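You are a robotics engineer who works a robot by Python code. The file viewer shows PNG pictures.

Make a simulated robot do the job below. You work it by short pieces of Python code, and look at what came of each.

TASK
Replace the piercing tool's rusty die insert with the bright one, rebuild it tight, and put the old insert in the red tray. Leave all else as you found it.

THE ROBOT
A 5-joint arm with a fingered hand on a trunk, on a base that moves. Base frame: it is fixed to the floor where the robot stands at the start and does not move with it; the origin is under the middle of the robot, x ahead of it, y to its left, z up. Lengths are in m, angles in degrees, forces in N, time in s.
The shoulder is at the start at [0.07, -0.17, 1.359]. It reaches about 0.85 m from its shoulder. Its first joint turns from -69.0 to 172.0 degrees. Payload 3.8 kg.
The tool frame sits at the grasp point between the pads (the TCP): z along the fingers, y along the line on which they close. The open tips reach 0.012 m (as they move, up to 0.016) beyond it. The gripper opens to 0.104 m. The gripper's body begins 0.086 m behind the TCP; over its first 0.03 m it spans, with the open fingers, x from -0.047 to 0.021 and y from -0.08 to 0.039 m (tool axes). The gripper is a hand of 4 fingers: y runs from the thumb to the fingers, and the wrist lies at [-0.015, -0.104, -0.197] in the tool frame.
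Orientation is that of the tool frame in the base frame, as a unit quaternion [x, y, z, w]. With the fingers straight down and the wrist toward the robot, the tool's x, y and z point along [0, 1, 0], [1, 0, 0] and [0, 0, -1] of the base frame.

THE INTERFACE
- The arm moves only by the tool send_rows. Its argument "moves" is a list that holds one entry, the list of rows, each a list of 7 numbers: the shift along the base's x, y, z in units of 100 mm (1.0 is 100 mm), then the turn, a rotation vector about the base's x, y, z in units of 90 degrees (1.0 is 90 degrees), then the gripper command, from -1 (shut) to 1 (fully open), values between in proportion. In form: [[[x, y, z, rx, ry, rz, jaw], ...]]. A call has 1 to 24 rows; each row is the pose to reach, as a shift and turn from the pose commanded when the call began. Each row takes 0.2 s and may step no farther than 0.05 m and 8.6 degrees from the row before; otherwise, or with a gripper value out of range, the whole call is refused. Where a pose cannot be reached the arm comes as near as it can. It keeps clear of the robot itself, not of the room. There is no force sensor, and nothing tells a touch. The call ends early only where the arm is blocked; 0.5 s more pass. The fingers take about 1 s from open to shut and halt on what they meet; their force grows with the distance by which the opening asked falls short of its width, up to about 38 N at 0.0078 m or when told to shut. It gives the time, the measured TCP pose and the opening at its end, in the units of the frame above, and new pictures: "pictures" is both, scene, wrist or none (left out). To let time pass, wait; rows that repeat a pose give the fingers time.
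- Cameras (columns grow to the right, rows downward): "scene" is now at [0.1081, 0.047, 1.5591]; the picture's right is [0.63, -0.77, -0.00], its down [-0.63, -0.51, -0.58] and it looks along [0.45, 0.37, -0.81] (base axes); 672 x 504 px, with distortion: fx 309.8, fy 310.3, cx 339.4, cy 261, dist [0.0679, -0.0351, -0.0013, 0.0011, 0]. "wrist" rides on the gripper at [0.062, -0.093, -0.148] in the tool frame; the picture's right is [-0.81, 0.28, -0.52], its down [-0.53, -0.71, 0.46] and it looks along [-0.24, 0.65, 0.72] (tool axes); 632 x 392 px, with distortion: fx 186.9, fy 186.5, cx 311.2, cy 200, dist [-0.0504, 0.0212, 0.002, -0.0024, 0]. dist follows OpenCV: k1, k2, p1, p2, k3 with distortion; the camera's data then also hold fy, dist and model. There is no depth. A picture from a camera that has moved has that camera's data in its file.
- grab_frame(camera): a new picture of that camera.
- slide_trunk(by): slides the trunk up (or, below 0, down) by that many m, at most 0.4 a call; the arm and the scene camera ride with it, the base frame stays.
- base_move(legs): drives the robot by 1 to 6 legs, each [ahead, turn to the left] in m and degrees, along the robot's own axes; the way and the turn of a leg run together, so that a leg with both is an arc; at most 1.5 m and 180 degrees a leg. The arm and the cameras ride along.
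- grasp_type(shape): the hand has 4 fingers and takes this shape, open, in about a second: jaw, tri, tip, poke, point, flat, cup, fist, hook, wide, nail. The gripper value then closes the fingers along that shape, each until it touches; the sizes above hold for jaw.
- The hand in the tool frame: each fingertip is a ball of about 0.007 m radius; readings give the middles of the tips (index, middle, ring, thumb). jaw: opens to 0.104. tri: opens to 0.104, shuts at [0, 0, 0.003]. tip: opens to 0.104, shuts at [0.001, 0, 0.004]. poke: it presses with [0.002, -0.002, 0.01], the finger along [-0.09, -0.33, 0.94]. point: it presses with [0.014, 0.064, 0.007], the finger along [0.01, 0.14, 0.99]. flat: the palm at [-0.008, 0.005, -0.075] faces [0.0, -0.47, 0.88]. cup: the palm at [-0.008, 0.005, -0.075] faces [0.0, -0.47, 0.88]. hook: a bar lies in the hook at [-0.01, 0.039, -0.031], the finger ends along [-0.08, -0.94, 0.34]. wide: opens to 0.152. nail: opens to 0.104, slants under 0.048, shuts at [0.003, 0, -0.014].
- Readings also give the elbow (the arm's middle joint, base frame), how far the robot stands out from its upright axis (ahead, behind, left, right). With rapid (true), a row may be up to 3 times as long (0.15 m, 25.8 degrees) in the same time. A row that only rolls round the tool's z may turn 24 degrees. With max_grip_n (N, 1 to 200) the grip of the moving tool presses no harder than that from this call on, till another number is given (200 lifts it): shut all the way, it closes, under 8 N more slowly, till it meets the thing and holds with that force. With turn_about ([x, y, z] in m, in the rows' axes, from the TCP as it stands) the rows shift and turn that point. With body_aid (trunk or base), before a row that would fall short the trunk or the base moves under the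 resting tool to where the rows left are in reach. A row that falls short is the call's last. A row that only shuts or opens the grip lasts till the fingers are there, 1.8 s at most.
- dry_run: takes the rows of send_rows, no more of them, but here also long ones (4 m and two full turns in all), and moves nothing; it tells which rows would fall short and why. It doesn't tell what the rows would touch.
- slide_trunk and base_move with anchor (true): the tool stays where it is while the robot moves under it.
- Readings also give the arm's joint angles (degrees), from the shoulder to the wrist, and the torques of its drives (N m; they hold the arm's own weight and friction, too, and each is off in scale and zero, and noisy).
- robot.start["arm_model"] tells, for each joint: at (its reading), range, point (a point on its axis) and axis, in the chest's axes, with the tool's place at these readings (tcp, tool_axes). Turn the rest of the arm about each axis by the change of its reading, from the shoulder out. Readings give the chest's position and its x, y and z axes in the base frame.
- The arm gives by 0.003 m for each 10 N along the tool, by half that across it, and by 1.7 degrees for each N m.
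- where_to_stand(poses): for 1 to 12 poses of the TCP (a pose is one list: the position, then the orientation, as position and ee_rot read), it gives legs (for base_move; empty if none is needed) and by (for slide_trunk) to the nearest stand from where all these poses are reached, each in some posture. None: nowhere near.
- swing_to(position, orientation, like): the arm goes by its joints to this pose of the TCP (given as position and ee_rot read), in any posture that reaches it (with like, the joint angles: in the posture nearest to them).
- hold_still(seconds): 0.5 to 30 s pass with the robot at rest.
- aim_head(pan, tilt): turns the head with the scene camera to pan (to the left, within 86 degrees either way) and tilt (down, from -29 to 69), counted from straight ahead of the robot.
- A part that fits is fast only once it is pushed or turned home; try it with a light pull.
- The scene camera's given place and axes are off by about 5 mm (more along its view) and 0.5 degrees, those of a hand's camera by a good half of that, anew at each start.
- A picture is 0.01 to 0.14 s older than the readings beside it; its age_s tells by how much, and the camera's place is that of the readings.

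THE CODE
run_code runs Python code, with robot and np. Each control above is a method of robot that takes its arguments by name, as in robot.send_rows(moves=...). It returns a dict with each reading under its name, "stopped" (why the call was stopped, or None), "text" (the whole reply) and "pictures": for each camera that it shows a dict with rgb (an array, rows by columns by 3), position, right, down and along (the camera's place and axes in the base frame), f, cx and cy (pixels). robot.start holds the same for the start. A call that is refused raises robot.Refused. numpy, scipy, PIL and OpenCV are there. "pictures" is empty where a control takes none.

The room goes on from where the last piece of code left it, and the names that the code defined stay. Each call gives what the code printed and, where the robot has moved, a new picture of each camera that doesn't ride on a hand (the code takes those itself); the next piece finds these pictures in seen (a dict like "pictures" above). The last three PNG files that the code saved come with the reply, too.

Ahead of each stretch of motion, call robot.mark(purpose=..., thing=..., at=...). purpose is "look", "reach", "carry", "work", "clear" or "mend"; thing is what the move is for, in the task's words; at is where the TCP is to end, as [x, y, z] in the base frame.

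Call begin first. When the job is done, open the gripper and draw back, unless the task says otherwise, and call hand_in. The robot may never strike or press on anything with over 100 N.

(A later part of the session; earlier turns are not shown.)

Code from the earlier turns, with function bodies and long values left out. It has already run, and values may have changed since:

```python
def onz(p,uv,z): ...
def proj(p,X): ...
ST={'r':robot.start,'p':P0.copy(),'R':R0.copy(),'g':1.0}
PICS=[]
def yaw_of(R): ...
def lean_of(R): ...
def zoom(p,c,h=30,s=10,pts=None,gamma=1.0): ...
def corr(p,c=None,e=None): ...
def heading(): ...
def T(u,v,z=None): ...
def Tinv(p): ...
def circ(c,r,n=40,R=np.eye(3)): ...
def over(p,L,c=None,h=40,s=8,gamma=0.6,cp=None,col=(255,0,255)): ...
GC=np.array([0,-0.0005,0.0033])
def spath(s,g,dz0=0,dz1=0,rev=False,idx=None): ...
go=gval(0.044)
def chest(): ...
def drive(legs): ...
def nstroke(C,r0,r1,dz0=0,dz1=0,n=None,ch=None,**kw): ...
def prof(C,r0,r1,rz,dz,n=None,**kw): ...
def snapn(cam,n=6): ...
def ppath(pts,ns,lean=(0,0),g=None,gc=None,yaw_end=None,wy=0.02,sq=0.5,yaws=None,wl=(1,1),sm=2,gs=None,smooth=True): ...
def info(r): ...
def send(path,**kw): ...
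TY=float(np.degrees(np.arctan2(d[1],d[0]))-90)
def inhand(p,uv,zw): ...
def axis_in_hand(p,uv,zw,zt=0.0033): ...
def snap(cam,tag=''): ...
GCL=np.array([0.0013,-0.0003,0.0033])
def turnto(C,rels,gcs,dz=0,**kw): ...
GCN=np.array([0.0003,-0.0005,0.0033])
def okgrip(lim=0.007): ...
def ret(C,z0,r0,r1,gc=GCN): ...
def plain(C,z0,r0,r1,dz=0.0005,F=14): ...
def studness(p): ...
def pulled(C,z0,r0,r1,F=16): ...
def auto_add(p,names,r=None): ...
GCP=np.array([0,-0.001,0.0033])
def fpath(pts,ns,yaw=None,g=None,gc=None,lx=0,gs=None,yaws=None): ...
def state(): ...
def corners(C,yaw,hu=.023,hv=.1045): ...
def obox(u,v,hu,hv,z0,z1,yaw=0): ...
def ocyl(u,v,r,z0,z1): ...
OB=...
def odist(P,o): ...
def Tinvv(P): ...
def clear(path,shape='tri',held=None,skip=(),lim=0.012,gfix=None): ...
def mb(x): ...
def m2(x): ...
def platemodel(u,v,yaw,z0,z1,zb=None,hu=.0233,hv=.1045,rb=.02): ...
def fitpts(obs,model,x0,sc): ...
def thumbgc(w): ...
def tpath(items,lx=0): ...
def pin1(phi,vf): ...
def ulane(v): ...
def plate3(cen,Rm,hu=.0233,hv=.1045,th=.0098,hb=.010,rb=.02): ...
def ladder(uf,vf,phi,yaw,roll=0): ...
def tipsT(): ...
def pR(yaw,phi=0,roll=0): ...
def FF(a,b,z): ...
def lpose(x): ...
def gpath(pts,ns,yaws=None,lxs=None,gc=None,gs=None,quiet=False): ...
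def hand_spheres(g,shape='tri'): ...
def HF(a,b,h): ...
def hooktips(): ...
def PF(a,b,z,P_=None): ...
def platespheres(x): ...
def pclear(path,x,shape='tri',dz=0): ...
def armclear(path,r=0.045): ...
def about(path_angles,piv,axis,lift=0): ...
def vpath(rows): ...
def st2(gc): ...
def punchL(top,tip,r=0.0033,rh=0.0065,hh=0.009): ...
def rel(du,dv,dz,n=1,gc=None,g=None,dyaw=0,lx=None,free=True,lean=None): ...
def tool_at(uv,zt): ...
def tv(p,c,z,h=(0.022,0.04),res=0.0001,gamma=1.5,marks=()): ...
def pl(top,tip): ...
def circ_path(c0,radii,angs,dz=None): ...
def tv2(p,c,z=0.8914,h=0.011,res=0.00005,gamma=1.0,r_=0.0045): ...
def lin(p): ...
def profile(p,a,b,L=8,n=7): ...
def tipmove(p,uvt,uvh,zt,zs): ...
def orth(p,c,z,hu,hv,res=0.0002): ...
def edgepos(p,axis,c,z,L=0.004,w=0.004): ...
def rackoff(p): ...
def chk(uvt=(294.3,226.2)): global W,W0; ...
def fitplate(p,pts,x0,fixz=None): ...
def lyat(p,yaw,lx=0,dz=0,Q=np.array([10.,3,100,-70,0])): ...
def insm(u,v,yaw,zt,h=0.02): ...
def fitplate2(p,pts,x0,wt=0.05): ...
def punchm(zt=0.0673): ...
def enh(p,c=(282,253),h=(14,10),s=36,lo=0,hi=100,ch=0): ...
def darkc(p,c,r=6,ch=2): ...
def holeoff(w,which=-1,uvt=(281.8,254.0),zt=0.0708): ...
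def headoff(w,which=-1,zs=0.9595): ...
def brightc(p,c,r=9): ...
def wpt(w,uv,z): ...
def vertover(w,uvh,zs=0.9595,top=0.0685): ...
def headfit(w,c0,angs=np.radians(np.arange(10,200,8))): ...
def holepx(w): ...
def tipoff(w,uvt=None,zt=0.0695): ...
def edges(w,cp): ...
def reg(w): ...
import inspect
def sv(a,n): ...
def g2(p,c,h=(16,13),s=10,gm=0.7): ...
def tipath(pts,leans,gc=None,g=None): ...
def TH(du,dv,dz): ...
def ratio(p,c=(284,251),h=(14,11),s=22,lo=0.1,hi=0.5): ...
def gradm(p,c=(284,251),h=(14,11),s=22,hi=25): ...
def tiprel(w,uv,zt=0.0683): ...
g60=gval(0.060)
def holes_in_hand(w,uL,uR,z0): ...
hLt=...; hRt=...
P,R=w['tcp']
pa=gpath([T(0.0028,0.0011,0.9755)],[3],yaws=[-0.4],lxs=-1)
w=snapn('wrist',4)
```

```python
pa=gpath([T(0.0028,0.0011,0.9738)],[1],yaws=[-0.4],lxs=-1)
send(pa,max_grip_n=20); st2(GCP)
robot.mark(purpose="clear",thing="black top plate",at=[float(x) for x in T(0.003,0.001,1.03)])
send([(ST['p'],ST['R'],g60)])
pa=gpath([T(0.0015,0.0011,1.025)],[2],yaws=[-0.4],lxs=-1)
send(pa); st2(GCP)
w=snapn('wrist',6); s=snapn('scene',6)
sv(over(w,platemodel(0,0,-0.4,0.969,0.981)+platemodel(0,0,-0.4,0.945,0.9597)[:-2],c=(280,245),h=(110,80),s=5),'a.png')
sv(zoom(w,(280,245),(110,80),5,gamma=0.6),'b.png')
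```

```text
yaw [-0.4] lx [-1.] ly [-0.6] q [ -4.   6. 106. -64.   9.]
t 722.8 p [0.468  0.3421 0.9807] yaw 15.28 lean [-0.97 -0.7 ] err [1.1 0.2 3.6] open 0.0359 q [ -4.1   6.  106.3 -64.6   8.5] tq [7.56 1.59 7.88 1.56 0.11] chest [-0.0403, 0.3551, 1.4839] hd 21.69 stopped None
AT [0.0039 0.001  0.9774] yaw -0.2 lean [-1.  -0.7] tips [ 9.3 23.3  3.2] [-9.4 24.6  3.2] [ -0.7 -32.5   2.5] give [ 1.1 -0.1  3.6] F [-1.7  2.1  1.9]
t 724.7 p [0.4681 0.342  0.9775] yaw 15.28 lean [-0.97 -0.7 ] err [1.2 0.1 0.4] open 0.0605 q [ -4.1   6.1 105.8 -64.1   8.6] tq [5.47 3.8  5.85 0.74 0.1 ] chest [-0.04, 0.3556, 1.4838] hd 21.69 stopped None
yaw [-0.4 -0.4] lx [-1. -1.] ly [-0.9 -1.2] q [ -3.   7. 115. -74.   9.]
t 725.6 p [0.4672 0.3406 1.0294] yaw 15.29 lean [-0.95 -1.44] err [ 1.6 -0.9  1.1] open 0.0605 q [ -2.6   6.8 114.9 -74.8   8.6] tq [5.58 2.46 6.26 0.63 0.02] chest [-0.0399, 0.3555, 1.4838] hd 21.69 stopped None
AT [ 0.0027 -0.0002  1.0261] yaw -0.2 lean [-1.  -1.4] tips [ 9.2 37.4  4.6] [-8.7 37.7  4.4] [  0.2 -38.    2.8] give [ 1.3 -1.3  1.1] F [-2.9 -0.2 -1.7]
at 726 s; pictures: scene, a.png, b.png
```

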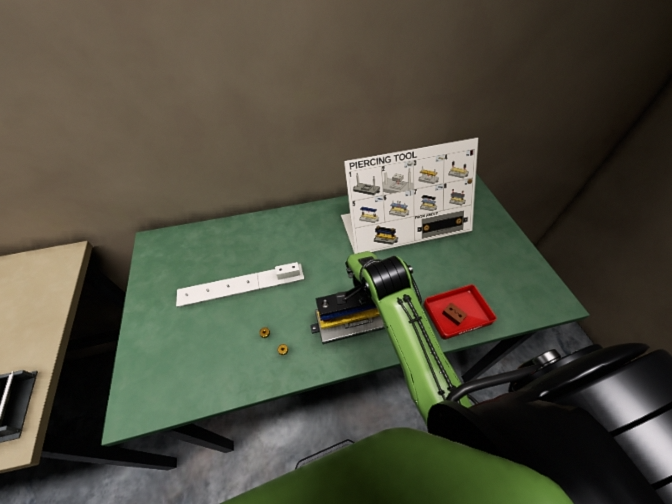

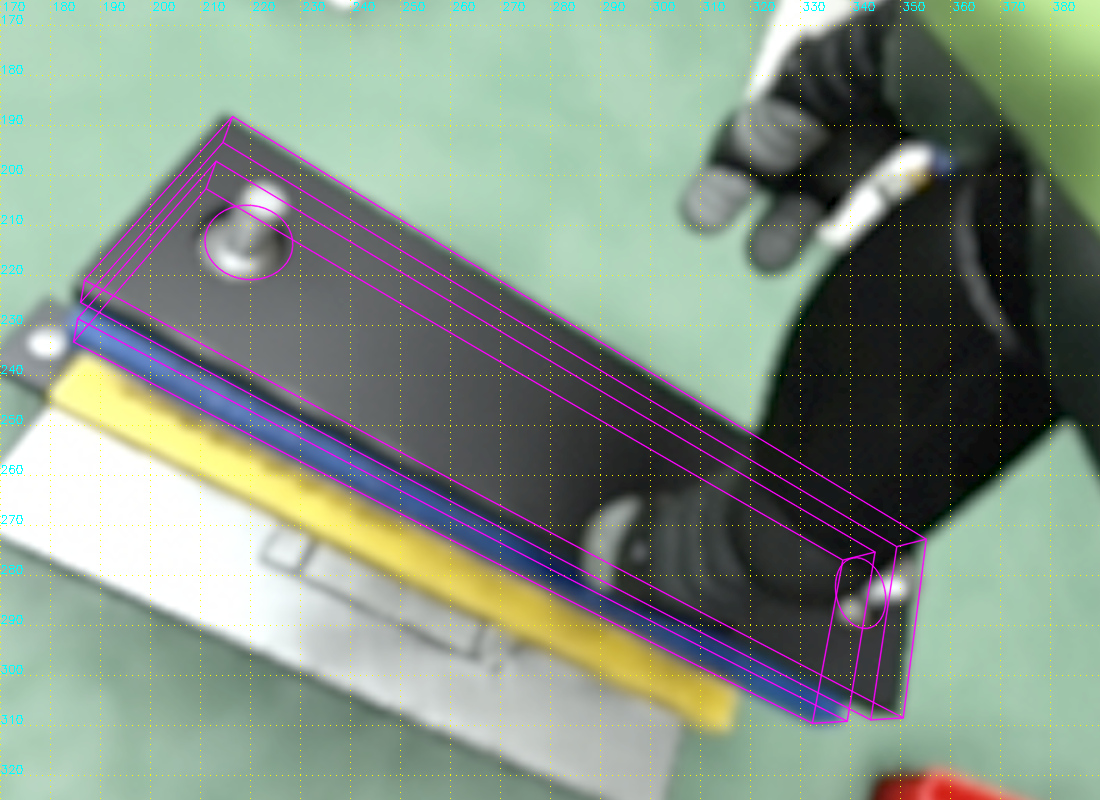

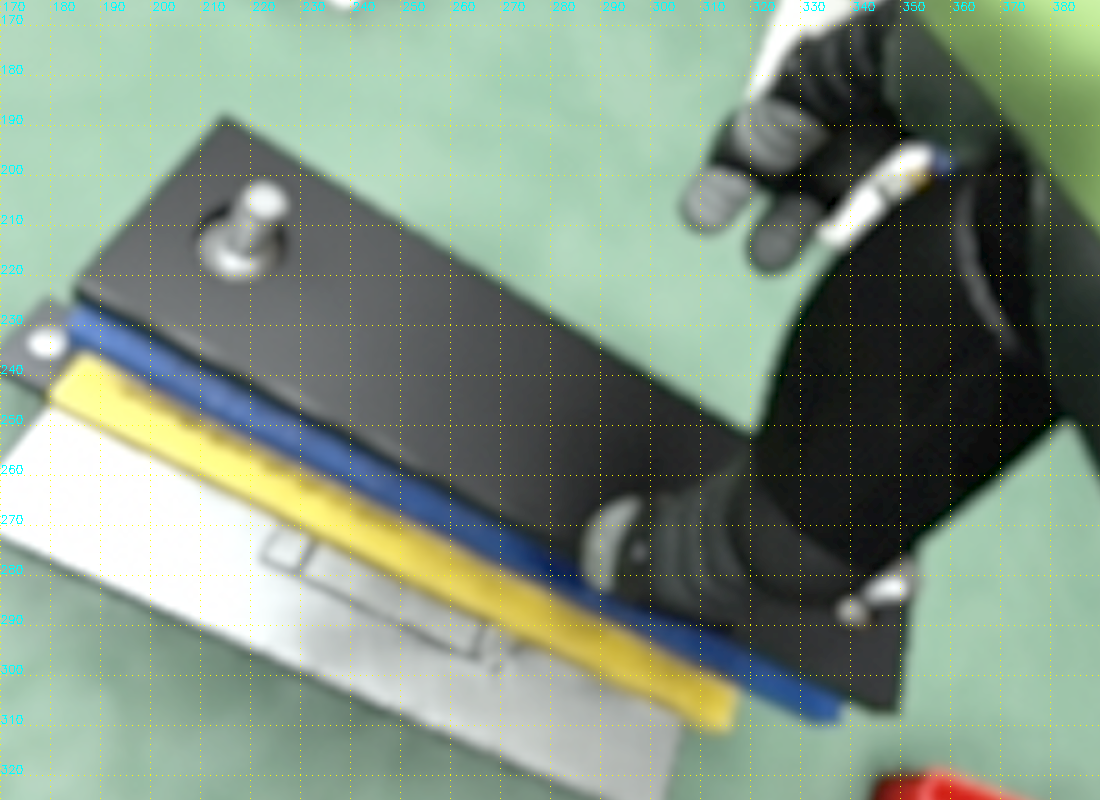

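```python
for i,p in enumerate(PICS[:200]):
    if p['rgb'].shape[1]==632: print(i,Tinv(p['tcp'][0]+p['tcp'][1]@GCN).round(4),'yaw %.1f'%(yaw_of(p['tcp'][1])-TY),lean_of(p['tcp'][1]).round(1))
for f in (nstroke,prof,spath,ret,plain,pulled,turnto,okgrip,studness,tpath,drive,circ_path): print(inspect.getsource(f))
print(GCN,GCL,GC,go)
```

```text
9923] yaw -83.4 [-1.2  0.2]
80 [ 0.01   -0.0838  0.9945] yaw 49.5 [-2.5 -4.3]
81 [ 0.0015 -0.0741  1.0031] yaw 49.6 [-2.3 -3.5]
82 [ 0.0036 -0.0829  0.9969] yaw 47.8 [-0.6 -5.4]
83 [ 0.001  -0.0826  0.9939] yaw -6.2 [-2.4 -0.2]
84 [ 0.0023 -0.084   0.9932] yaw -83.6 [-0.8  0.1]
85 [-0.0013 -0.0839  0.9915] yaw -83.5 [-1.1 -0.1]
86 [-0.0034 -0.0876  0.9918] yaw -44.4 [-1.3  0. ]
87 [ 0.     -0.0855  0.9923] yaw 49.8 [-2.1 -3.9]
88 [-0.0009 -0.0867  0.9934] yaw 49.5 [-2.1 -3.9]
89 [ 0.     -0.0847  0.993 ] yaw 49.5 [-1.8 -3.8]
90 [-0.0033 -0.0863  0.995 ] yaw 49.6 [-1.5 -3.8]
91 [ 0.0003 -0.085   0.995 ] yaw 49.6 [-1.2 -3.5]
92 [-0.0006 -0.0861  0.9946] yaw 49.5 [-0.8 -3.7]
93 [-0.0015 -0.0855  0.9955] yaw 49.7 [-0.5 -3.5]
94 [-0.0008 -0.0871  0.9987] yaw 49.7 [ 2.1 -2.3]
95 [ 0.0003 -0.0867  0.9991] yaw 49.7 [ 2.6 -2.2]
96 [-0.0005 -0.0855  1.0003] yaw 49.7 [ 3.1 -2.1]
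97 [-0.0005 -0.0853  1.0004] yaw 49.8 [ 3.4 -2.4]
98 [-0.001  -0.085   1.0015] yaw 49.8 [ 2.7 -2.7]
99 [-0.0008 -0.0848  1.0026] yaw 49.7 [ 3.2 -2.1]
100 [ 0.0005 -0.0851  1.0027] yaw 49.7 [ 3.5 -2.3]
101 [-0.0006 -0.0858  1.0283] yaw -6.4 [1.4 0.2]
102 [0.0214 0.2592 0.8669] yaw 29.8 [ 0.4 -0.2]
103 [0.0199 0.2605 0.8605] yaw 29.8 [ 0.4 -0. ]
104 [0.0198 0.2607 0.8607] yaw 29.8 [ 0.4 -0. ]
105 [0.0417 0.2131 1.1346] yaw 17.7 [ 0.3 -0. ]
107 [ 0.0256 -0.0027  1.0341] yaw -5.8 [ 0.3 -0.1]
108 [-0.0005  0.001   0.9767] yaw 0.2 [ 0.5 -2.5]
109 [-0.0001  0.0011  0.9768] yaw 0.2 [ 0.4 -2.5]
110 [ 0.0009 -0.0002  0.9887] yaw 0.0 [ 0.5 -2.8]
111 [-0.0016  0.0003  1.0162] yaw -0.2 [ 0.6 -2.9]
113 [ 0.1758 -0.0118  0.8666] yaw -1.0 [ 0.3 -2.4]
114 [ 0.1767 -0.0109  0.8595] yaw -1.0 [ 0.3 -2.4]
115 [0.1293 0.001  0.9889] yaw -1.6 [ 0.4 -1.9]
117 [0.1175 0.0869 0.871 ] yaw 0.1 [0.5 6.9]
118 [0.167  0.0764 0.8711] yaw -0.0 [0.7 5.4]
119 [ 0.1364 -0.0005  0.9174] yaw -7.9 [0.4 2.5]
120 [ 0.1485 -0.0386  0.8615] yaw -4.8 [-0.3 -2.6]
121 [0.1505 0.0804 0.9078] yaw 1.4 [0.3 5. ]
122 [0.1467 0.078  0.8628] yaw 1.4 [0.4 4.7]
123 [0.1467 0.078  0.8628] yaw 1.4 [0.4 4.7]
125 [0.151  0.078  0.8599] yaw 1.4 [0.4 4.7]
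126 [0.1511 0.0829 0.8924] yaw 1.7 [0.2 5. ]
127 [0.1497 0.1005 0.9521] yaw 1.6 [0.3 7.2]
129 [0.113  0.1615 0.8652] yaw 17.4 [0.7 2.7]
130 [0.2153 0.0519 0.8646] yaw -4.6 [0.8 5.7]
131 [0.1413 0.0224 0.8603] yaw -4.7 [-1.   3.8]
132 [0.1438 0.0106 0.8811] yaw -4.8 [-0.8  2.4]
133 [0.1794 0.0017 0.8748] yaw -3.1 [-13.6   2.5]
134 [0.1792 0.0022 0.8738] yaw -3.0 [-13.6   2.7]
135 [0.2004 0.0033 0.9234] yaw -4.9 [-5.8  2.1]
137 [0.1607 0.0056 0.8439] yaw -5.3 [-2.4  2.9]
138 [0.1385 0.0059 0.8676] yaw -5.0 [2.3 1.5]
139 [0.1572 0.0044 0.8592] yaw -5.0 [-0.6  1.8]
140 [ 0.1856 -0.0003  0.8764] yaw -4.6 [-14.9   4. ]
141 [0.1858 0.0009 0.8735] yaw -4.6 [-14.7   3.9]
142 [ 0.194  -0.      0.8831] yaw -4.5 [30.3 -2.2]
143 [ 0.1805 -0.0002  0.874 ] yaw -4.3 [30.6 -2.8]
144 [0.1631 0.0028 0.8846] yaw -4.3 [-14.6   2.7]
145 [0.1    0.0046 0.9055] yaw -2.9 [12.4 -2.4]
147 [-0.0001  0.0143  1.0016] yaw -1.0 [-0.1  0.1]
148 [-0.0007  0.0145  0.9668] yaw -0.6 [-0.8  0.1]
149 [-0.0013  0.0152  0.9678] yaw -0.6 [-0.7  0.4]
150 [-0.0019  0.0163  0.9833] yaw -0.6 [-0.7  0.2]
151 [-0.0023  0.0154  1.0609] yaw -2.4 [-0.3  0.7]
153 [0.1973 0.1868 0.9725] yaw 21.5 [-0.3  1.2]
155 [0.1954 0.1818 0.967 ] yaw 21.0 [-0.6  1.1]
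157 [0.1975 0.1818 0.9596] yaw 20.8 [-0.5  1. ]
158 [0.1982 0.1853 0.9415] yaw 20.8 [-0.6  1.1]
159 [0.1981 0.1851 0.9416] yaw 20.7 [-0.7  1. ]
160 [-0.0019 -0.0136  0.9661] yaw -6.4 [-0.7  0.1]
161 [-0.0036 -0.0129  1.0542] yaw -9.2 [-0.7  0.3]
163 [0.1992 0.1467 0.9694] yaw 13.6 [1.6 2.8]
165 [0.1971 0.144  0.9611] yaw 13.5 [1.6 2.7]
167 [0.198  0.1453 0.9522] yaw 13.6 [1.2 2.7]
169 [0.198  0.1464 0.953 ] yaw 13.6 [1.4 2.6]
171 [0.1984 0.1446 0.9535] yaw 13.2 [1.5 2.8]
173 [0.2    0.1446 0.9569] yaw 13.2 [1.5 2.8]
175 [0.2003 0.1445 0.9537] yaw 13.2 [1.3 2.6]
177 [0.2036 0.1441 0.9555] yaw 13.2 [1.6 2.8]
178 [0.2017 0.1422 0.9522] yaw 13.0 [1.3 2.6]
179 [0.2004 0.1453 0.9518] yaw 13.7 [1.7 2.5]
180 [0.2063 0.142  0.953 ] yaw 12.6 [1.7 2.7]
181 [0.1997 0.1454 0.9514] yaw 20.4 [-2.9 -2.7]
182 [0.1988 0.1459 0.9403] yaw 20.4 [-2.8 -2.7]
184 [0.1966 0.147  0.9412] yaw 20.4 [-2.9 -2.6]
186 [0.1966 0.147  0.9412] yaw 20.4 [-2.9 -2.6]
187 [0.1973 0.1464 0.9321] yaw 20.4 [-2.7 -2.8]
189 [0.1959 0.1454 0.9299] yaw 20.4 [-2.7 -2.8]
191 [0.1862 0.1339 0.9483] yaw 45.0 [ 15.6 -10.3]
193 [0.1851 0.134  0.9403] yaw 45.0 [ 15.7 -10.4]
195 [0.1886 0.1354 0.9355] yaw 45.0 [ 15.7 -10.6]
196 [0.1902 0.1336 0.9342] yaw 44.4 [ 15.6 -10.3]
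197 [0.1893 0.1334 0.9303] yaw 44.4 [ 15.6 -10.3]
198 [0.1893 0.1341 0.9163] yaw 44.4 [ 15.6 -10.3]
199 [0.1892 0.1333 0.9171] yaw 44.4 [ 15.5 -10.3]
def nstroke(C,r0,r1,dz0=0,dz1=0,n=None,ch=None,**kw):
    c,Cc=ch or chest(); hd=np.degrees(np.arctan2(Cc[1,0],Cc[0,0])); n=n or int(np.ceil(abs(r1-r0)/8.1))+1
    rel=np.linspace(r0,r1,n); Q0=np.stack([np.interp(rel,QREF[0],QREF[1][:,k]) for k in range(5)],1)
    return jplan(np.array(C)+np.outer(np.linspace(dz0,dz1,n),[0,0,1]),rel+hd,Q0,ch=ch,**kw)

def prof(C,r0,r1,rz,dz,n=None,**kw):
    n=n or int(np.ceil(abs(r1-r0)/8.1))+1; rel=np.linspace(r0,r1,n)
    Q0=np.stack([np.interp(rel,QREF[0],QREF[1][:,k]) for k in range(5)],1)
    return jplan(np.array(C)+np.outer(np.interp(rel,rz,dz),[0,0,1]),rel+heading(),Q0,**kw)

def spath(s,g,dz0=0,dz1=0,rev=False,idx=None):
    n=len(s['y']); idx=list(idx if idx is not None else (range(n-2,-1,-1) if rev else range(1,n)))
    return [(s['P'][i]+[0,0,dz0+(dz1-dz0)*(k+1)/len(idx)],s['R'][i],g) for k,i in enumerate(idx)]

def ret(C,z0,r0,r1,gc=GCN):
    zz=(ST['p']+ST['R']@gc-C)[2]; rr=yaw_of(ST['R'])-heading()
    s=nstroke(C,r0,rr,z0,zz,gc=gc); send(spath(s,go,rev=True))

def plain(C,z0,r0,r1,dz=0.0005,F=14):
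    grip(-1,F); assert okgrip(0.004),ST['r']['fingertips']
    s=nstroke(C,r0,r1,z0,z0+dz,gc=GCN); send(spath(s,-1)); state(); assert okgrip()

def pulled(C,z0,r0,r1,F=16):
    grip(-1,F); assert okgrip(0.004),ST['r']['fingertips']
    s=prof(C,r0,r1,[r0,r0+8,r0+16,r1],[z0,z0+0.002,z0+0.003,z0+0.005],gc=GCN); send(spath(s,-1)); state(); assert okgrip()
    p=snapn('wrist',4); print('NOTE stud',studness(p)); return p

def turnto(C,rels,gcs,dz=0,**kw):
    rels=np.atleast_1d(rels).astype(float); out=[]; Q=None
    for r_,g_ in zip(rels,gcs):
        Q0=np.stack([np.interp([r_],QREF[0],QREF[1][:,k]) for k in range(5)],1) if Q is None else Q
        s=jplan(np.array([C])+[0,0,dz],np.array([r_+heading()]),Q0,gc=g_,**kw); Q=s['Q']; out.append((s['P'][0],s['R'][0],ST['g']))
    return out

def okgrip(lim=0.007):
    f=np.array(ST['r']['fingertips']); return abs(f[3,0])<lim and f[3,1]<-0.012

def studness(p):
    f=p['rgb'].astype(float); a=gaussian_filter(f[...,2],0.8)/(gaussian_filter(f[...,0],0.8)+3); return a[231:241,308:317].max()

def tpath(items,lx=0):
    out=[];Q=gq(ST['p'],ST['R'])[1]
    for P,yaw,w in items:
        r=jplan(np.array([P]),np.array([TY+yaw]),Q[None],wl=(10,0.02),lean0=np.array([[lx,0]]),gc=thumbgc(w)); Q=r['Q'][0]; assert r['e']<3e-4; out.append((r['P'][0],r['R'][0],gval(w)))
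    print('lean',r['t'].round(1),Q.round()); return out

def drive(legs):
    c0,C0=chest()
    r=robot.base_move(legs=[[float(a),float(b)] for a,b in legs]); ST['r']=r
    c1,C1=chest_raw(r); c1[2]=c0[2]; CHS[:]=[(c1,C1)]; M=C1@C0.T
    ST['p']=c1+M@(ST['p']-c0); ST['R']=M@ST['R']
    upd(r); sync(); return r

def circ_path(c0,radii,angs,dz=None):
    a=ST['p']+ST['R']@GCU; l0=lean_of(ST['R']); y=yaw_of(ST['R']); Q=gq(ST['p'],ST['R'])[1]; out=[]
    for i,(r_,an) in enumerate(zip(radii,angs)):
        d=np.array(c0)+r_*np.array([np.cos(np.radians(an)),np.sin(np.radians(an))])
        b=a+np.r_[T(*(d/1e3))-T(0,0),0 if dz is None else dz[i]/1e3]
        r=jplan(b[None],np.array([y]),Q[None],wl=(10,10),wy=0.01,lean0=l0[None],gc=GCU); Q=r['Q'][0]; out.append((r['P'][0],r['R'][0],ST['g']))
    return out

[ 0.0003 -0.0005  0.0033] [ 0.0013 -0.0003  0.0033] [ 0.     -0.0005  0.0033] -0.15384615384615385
at 726 s; pictures: none, as the robot has not moved
```

```python
for i,p in enumerate(PICS[:80]):
    if p['rgb'].shape[1]==632: print(i,Tinv(p['tcp'][0]+p['tcp'][1]@GCN).round(4),'yaw %.0f'%(yaw_of(p['tcp'][1])-TY),lean_of(p['tcp'][1]).round(1))
    else: print(i,'scene',Tinv(np.array(p['position'])).round(2))
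sv(np.vstack([np.hstack([zoom(PICS[108],(222,197),(36,30),9,gamma=0.55),zoom(PICS[108],(372,284),(26,30),9,gamma=0.45)]),np.hstack([zoom(wa_,(222,197),(36,30),9,gamma=0.55) if k==0 else zoom(wa_,(372,284),(26,30),9,gamma=0.45) for k,wa_ in enumerate([[p for p in PICS if p['rgb'].shape[1]==632][-2]]*2)])]),'a.png')
sv(over(PICS[107],platemodel(0,0,-0.4,0.969,0.981)+platemodel(0,0,-0.4,0.945,0.9597)[:-2],c=(280,265),h=(110,80),s=5),'b.png')
```

```text
0 scene [-0.42 -0.19  1.56]
1 [-0.1485 -0.6579  1.0247] yaw -16 [0. 0.]
2 [ 0.1114 -0.5408  1.033 ] yaw -6 [ 0.1 -6.3]
3 scene [-0.42 -0.19  1.56]
4 [ 0.1098 -0.5398  0.9518] yaw -6 [ 0.1 -6.3]
5 scene [-0.42 -0.19  1.48]
6 [ 0.1207 -0.5394  0.8651] yaw -5 [-0.  -6.3]
7 scene [-0.42 -0.19  1.48]
8 [ 0.122  -0.5394  0.8632] yaw -5 [-0.  -6.3]
9 [-0.0959 -0.4813  1.1267] yaw -5 [-0.1 -5.9]
10 scene [-0.42 -0.19  1.68]
11 scene [-0.57 -0.09  1.68]
12 scene [-0.5   0.27  1.68]
13 scene [-0.44  0.26  1.68]
14 scene [-0.38  0.17  1.68]
15 scene [-0.38  0.17  1.68]
16 [-0.0366  0.4189  1.1272] yaw 58 [ 0.1 -6.1]
17 [0.1144 0.1611 0.9032] yaw 12 [-0.2 -6.3]
18 scene [-0.38  0.17  1.68]
19 [0.1158 0.1589 0.8648] yaw 16 [-0.1 -6.4]
20 [0.1159 0.1585 0.8643] yaw 16 [-0.  -6.3]
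21 [0.0921 0.1663 1.0271] yaw -19 [-0.1  0.1]
22 scene [-0.38  0.17  1.68]
23 [0.0006 0.0835 1.0188] yaw -51 [0.3 1.3]
24 [-0.0002  0.0846  0.9936] yaw -57 [1.8 0.4]
25 [0.0001 0.0853 0.9951] yaw -57 [1.9 0.5]
26 [-0.0063  0.0867  0.994 ] yaw 73 [ 6.7 -2.1]
27 [0.     0.0853 0.9929] yaw 73 [ 7.  -2.4]
28 [-0.0004  0.0845  0.9924] yaw -57 [1.7 0.1]
29 [0.0001 0.0861 0.9934] yaw 62 [ 6.5 -3.7]
30 [0.0006 0.0847 0.9943] yaw 62 [ 6.8 -3.6]
31 [-0.0001  0.0858  0.9951] yaw -58 [1.7 0.1]
32 [-0.0001  0.0855  0.9947] yaw -57 [1.7 0.1]
33 [0.0006 0.0844 0.9964] yaw -57 [1.6 0.4]
34 [0.0002 0.0862 0.9961] yaw 58 [ 7.  -4.9]
35 [0.0003 0.0857 0.9964] yaw 57 [ 7.4 -4.8]
36 [-0.0004  0.0874  0.9931] yaw -57 [2.4 0.1]
37 [-0.0016  0.0847  0.996 ] yaw 76 [3.3 0.3]
38 [-0.      0.0865  0.9949] yaw -57 [2.2 0.1]
39 [-0.0007  0.0841  0.9964] yaw 76 [ 5.9 -5. ]
40 [0.0001 0.0857 0.9939] yaw -57 [2.1 0.1]
41 [-0.0017  0.0845  0.9974] yaw 76 [ 6.1 -5.1]
42 [-0.0017  0.0845  0.9974] yaw 76 [ 6.1 -5.1]
43 scene [-0.38  0.17  1.68]
44 [-0.0006  0.0858  0.9992] yaw 76 [ 6.5 -5.2]
45 [0.0012 0.0855 0.994 ] yaw -57 [ 2.2 -0. ]
46 [0.0012 0.0847 0.9949] yaw -57 [2.3 0. ]
47 [0.0017 0.0872 0.9976] yaw -57 [ 1.9 -0.1]
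48 [0.0008 0.0854 0.9963] yaw 63 [ 4.7 -1.1]
49 [-0.0004  0.086   1.0183] yaw -50 [ 0.9 -0. ]
50 [-0.003   0.0646  1.0174] yaw -53 [ 1.  -0.2]
51 [-0.0018  0.0853  0.9975] yaw -61 [ 4.1 -0.3]
52 [-0.0013  0.0846  0.9981] yaw -45 [ 4.1 -0.2]
53 [-0.0008  0.0859  0.9975] yaw 75 [-4.5 -5.7]
54 [0.0015 0.0851 0.997 ] yaw -61 [ 3.8 -0.5]
55 [0.     0.0831 0.9989] yaw -45 [ 4.  -0.4]
56 [0.001  0.0854 0.9977] yaw 75 [-4.3 -5.3]
57 [-0.0005  0.085   0.9975] yaw -61 [ 3.9 -0.2]
58 [-0.0003  0.085   1.0001] yaw -45 [ 4.  -0.7]
59 [-0.0003  0.0859  0.9977] yaw 75 [-3.8 -5.3]
60 [-0.0004  0.0846  0.9973] yaw -61 [ 3.8 -0.3]
61 [-0.0002  0.0851  0.996 ] yaw 10 [-0.2  0.1]
62 [0.0001 0.0854 0.9956] yaw 10 [-0.2  0.1]
63 [0.0006 0.0852 0.9992] yaw 9 [-0.2  0.1]
64 [0.0003 0.0844 0.9978] yaw 11 [-0.3 -0.6]
65 [0.0019 0.086  0.9975] yaw -61 [ 3.9 -0.2]
66 [0.0016 0.0846 0.9982] yaw -45 [ 3.9 -0.6]
67 [0.0011 0.0862 0.9989] yaw 11 [-0.2 -0.5]
68 [0.0001 0.0845 0.9985] yaw 11 [-0.2 -0.7]
69 [0.0006 0.0863 1.0021] yaw 11 [-0.4 -0.2]
70 [-0.0026  0.0849  1.0022] yaw 68 [-0.9 -1.6]
71 [-0.0016  0.0851  1.0276] yaw 11 [-1.  -1.7]
72 [-0.0405  0.2194  0.8667] yaw 33 [-0.4 -0.5]
73 [-0.0415  0.2183  0.8626] yaw 33 [-0.4 -0.3]
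74 [-0.0419  0.22    0.8608] yaw 33 [-0.4 -0.3]
75 [-0.0418  0.2198  0.861 ] yaw 33 [-0.4 -0.3]
76 [-0.0215  0.1499  1.0363] yaw 9 [0.2 0.3]
77 scene [-0.38  0.17  1.68]
78 [ 0.003  -0.0833  1.0189] yaw -78 [-2.4  0.6]
79 [ 0.0025 -0.0847  0.9923] yaw -83 [-1.2  0.2]
at 726 s; pictures: a.png, b.png
```

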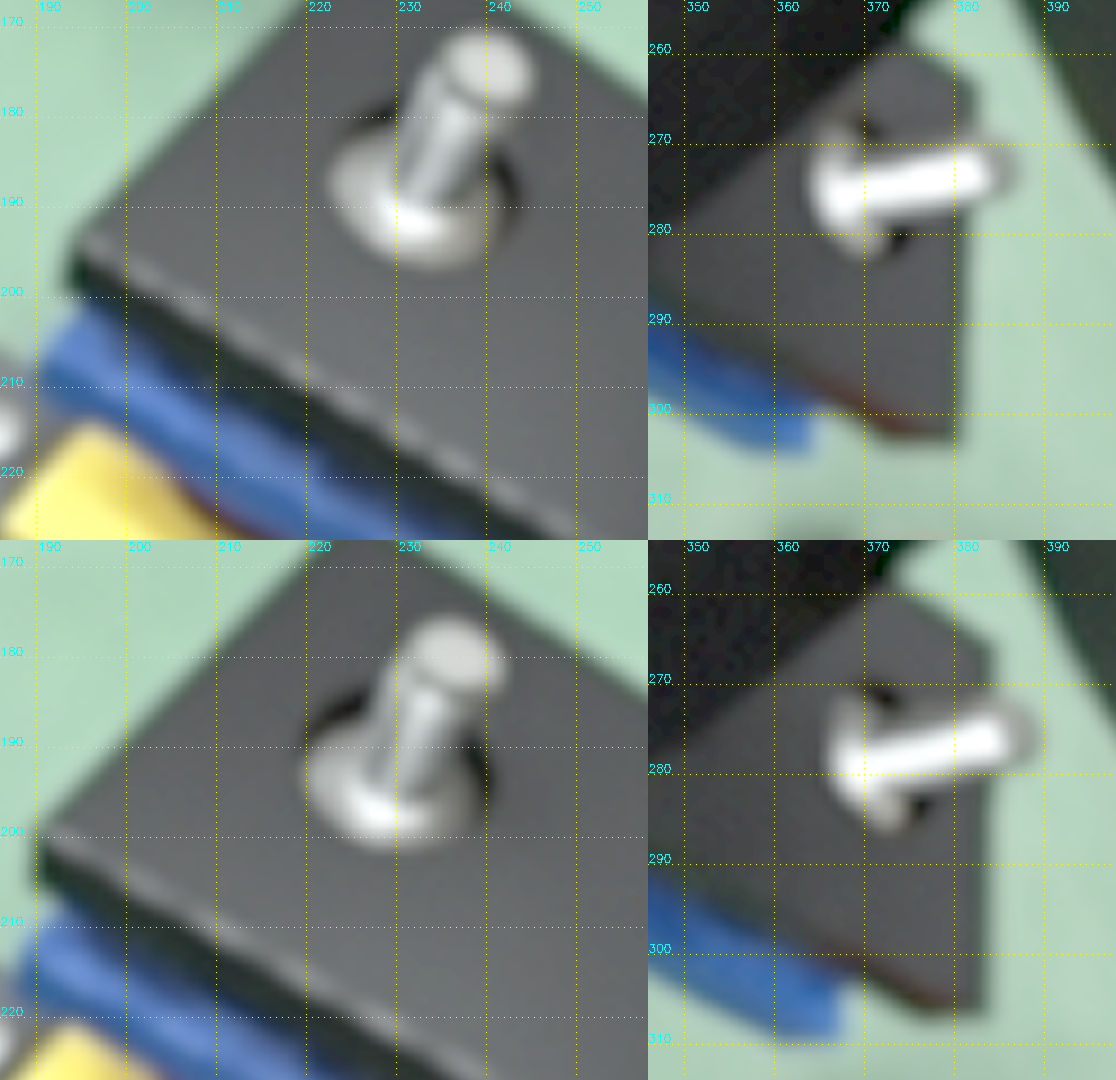

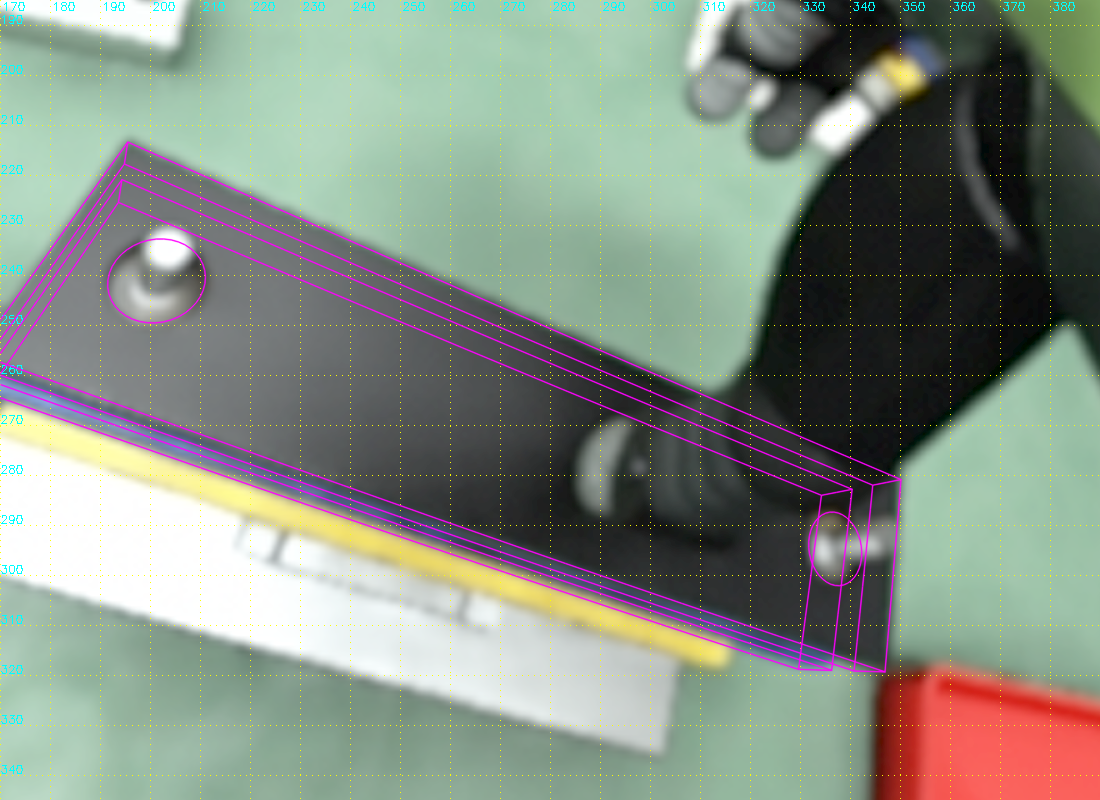

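```python
def nz(i,X,h=26,s=8):
    p=PICS[i]; return zoom(p,proj(corr(p),X)[0],h,s,gamma=0.7)
NLp=T(0.0005,0.0855,0.99); NRp=T(-0.0007,-0.0857,0.99)
r1=np.hstack([nz(21,NLp),nz(23,NLp),nz(24,NLp)])
r2=np.hstack([nz(76,NRp),nz(78,NRp),nz(79,NRp)])
r3=np.hstack([nz(23,NRp),nz(49,NLp),nz(50,NLp)])
sv(np.vstack([r1,r2,r3]),'a.png')
r1=np.hstack([nz(76,T(-0.042,0.219,0.86)),nz(105,T(-0.042,0.219,0.86)),nz(105,T(0.02,0.26,0.86))])
r2=np.hstack([nz(71,T(0,0.0855,1.025)),nz(101,T(0,-0.0855,1.025)),nz(102,T(-0.042,0.219,0.86))])
r3=np.hstack([nz(67,NLp),nz(70,NLp),nz(100,NRp)])
sv(np.vstack([r1,r2,r3]),'b.png')
```

```text
at 726 s; pictures: a.png, b.png
```

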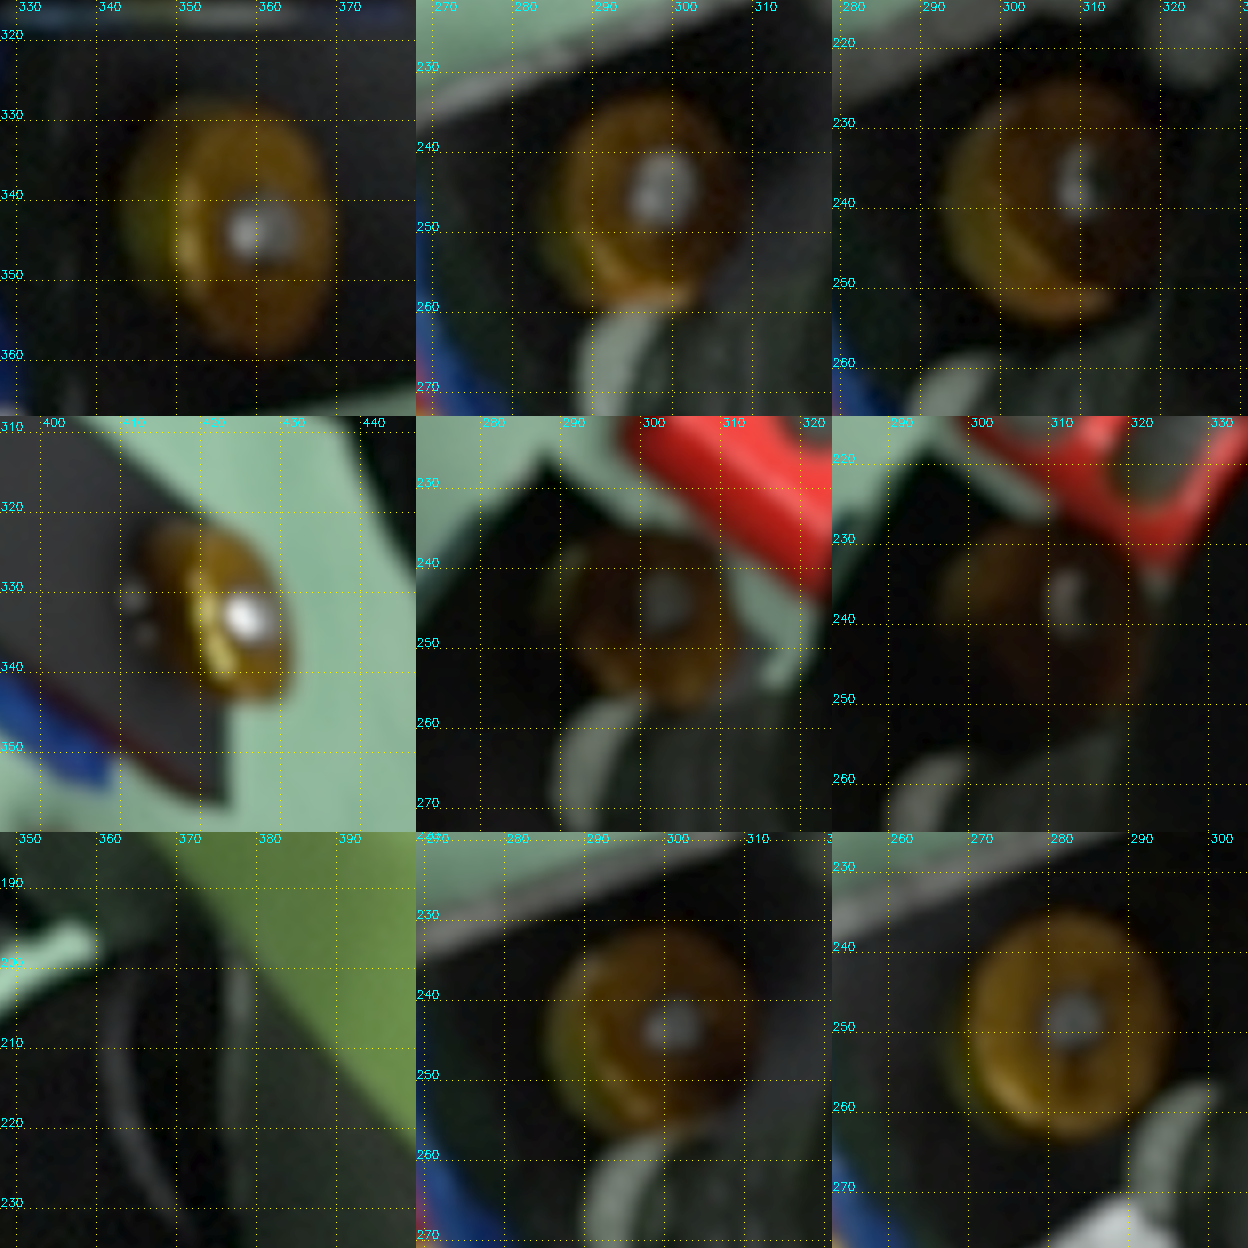

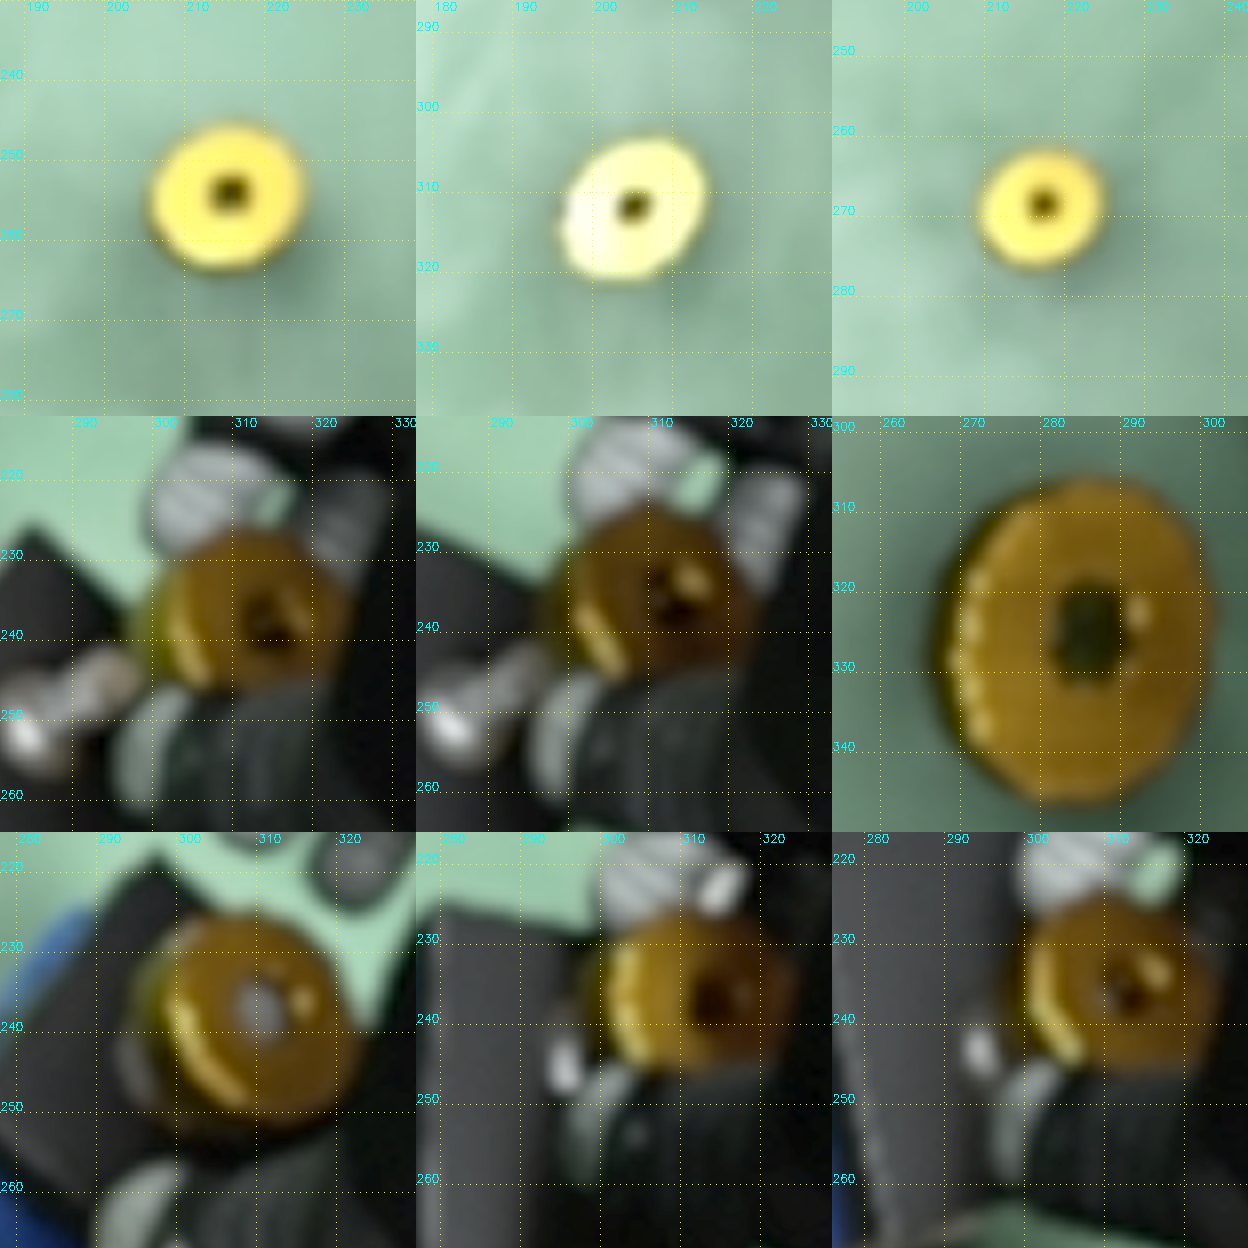

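```python
OB['black']=('b',0,0,0.024,0.1045,0.96,0.982,0)
robot.mark(purpose="reach",thing="brass nut",at=[float(x) for x in T(0.02,0.26,0.8635)])
drive([[0,TY+29.5-heading()]]); st2(GCN); print(heading()-TY,Tinv(chest()[0]))
w=snapn('wrist',6)
N1=T(-0.042,0.219,0.8655); N2=T(0.02,0.26,0.8655)
sv(over(w,[circ(N1,0.0137),circ(N1,0.004),circ(N2,0.0137),circ(N2,0.004)],h=(70,60),s=7,gamma=1.0),'a.png')
sv(zoom(w,(316,196),(316,196),2),'b.png')
```

```text
t 727.3 p [0.4334 0.5375 1.0288] yaw 37.96 lean [-1.17 -1.34] err [ 1.3 -1.2  0.4] open 0.0605 q [ -2.6   6.7 114.8 -74.7   8.6] tq [5.68 3.06 6.39 0.8  0.08] chest [-0.0399, 0.355, 1.4838] hd 44.45 stopped None
sync shift [ 0.5 -0.7  1.2] spread [0.4 0.4 0.5] meas-cmd [ 0.8 -0.5 -0.8] rot [-0.01 -0.19  0.09]
AT [0.0233 0.1987 1.0255] yaw 22.5 lean [-1.2 -1.3] tips [ 9.2 37.4  4.6] [-8.7 37.7  4.4] [  0.2 -38.    2.8] give [ 0.6 -0.7 -0.8] F [-1.7 -1.1 -1.7]
28.944857205162037 [-0.4811  0.1493  1.484 ]
at 727 s; pictures: scene, a.png, b.png
```

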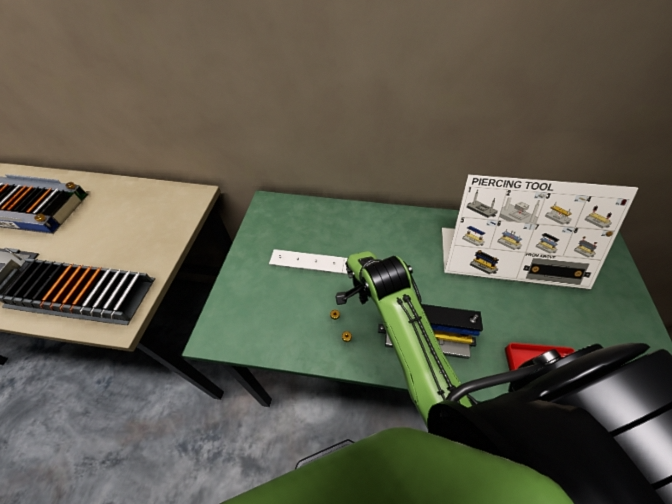

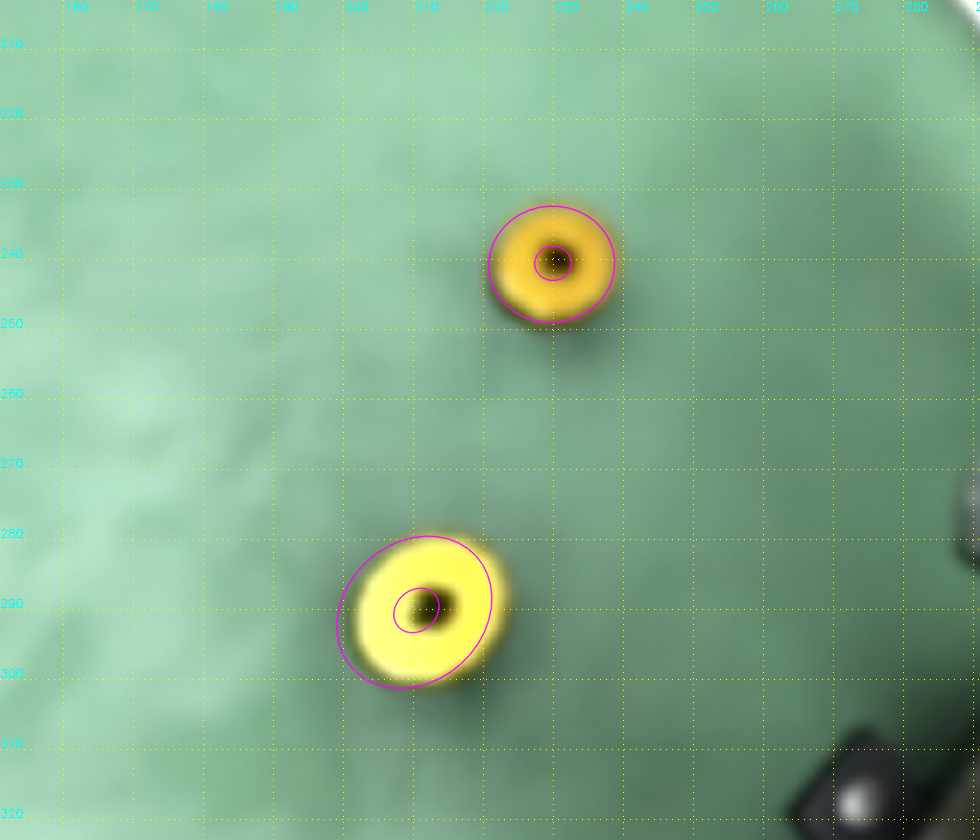

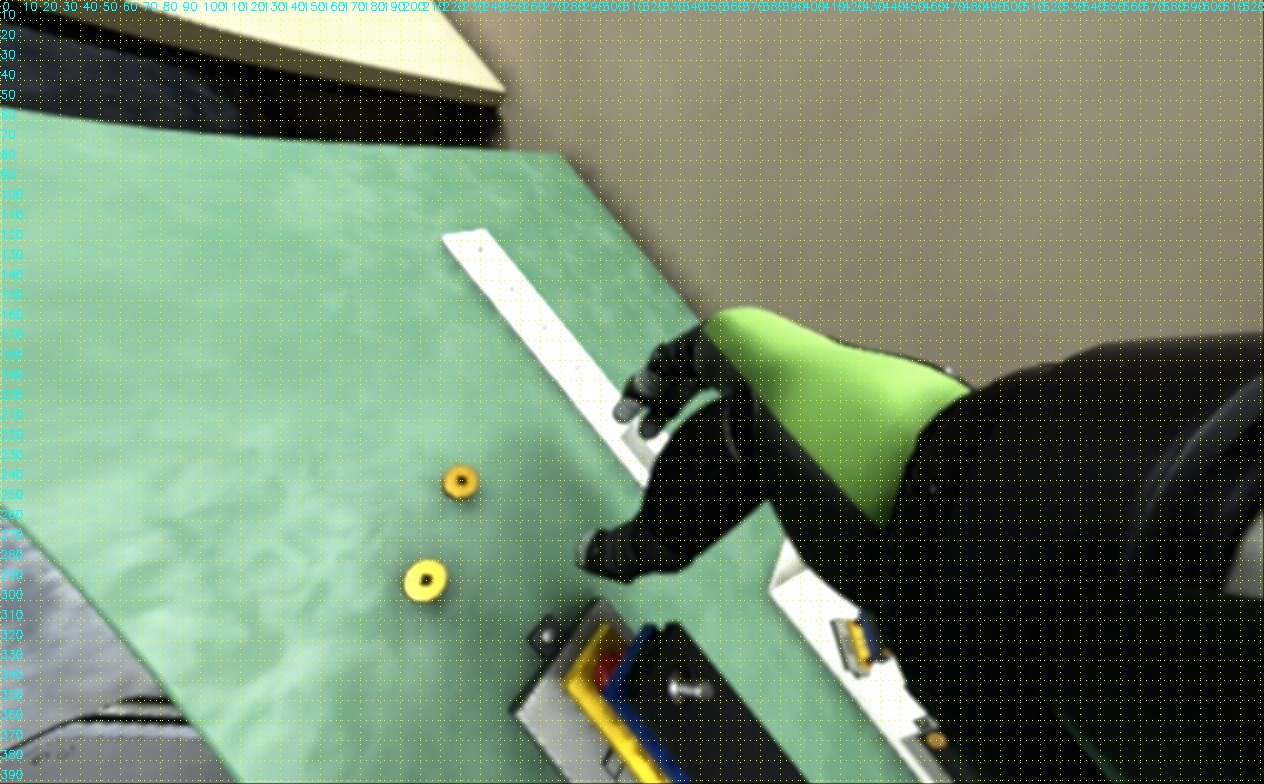

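```python
n2=Tinv(onz(corr(w),darkc(w,(230.7,240),r=5,ch=0),0.8655)); n1=Tinv(onz(corr(w),darkc(w,(212.3,289.8),r=5,ch=0),0.8655)); print(n2,n1)
r=ppath([T(0.021,0.245,0.93),T(n2[0],n2[1],0.882)],[3,3],lean=(0,0),gc=GCN,g=go); info(r); clear(r['path'],lim=0.02)
send(r['path']); st2(GCN)
w=snapn('wrist',6); N2=T(n2[0],n2[1],0.8655)
sv(over(w,[circ(N2,0.0137),circ(N2,0.004)],h=(40,36),s=10,gamma=0.8),'a.png')
```

```text
[0.0214 0.2599 0.8655] [-0.0396  0.2171  0.8655]
yaw [22. 25. 27. 28. 29. 29. 30.] 
lean [1.6 1.2 0.8 0.2 0.1 0.  0. ] end [-0.   -0.01] [  2.  -1.  81. -46.  -1.] rot 2.5 step 0.036
clearances mm: {'nut2/thumb': (np.float64(14.1), 5), 'nut2/finger': (np.float64(16.3), 5)}
t 729.1 p [0.4174 0.5953 0.8866] yaw 45.59 lean [-0.19 -0.17] err [ 2.1 -0.7  1.3] open 0.0438 q [  2.3  -0.6  81.  -46.1  -1.4] tq [7.23 1.01 6.7  0.85 0.09] chest [-0.0401, 0.3554, 1.4838] hd 44.41 stopped None
AT [0.0232 0.2586 0.8833] yaw 30.1 lean [-0.2 -0.2] tips [ 8.2 28.9  3.4] [-9.1 29.1  3.9] [ -1.  -30.    2.9] give [ 1.8 -1.3  1.3] F [-3.5 -0.   0.9]
at 729 s; pictures: scene, a.png
```

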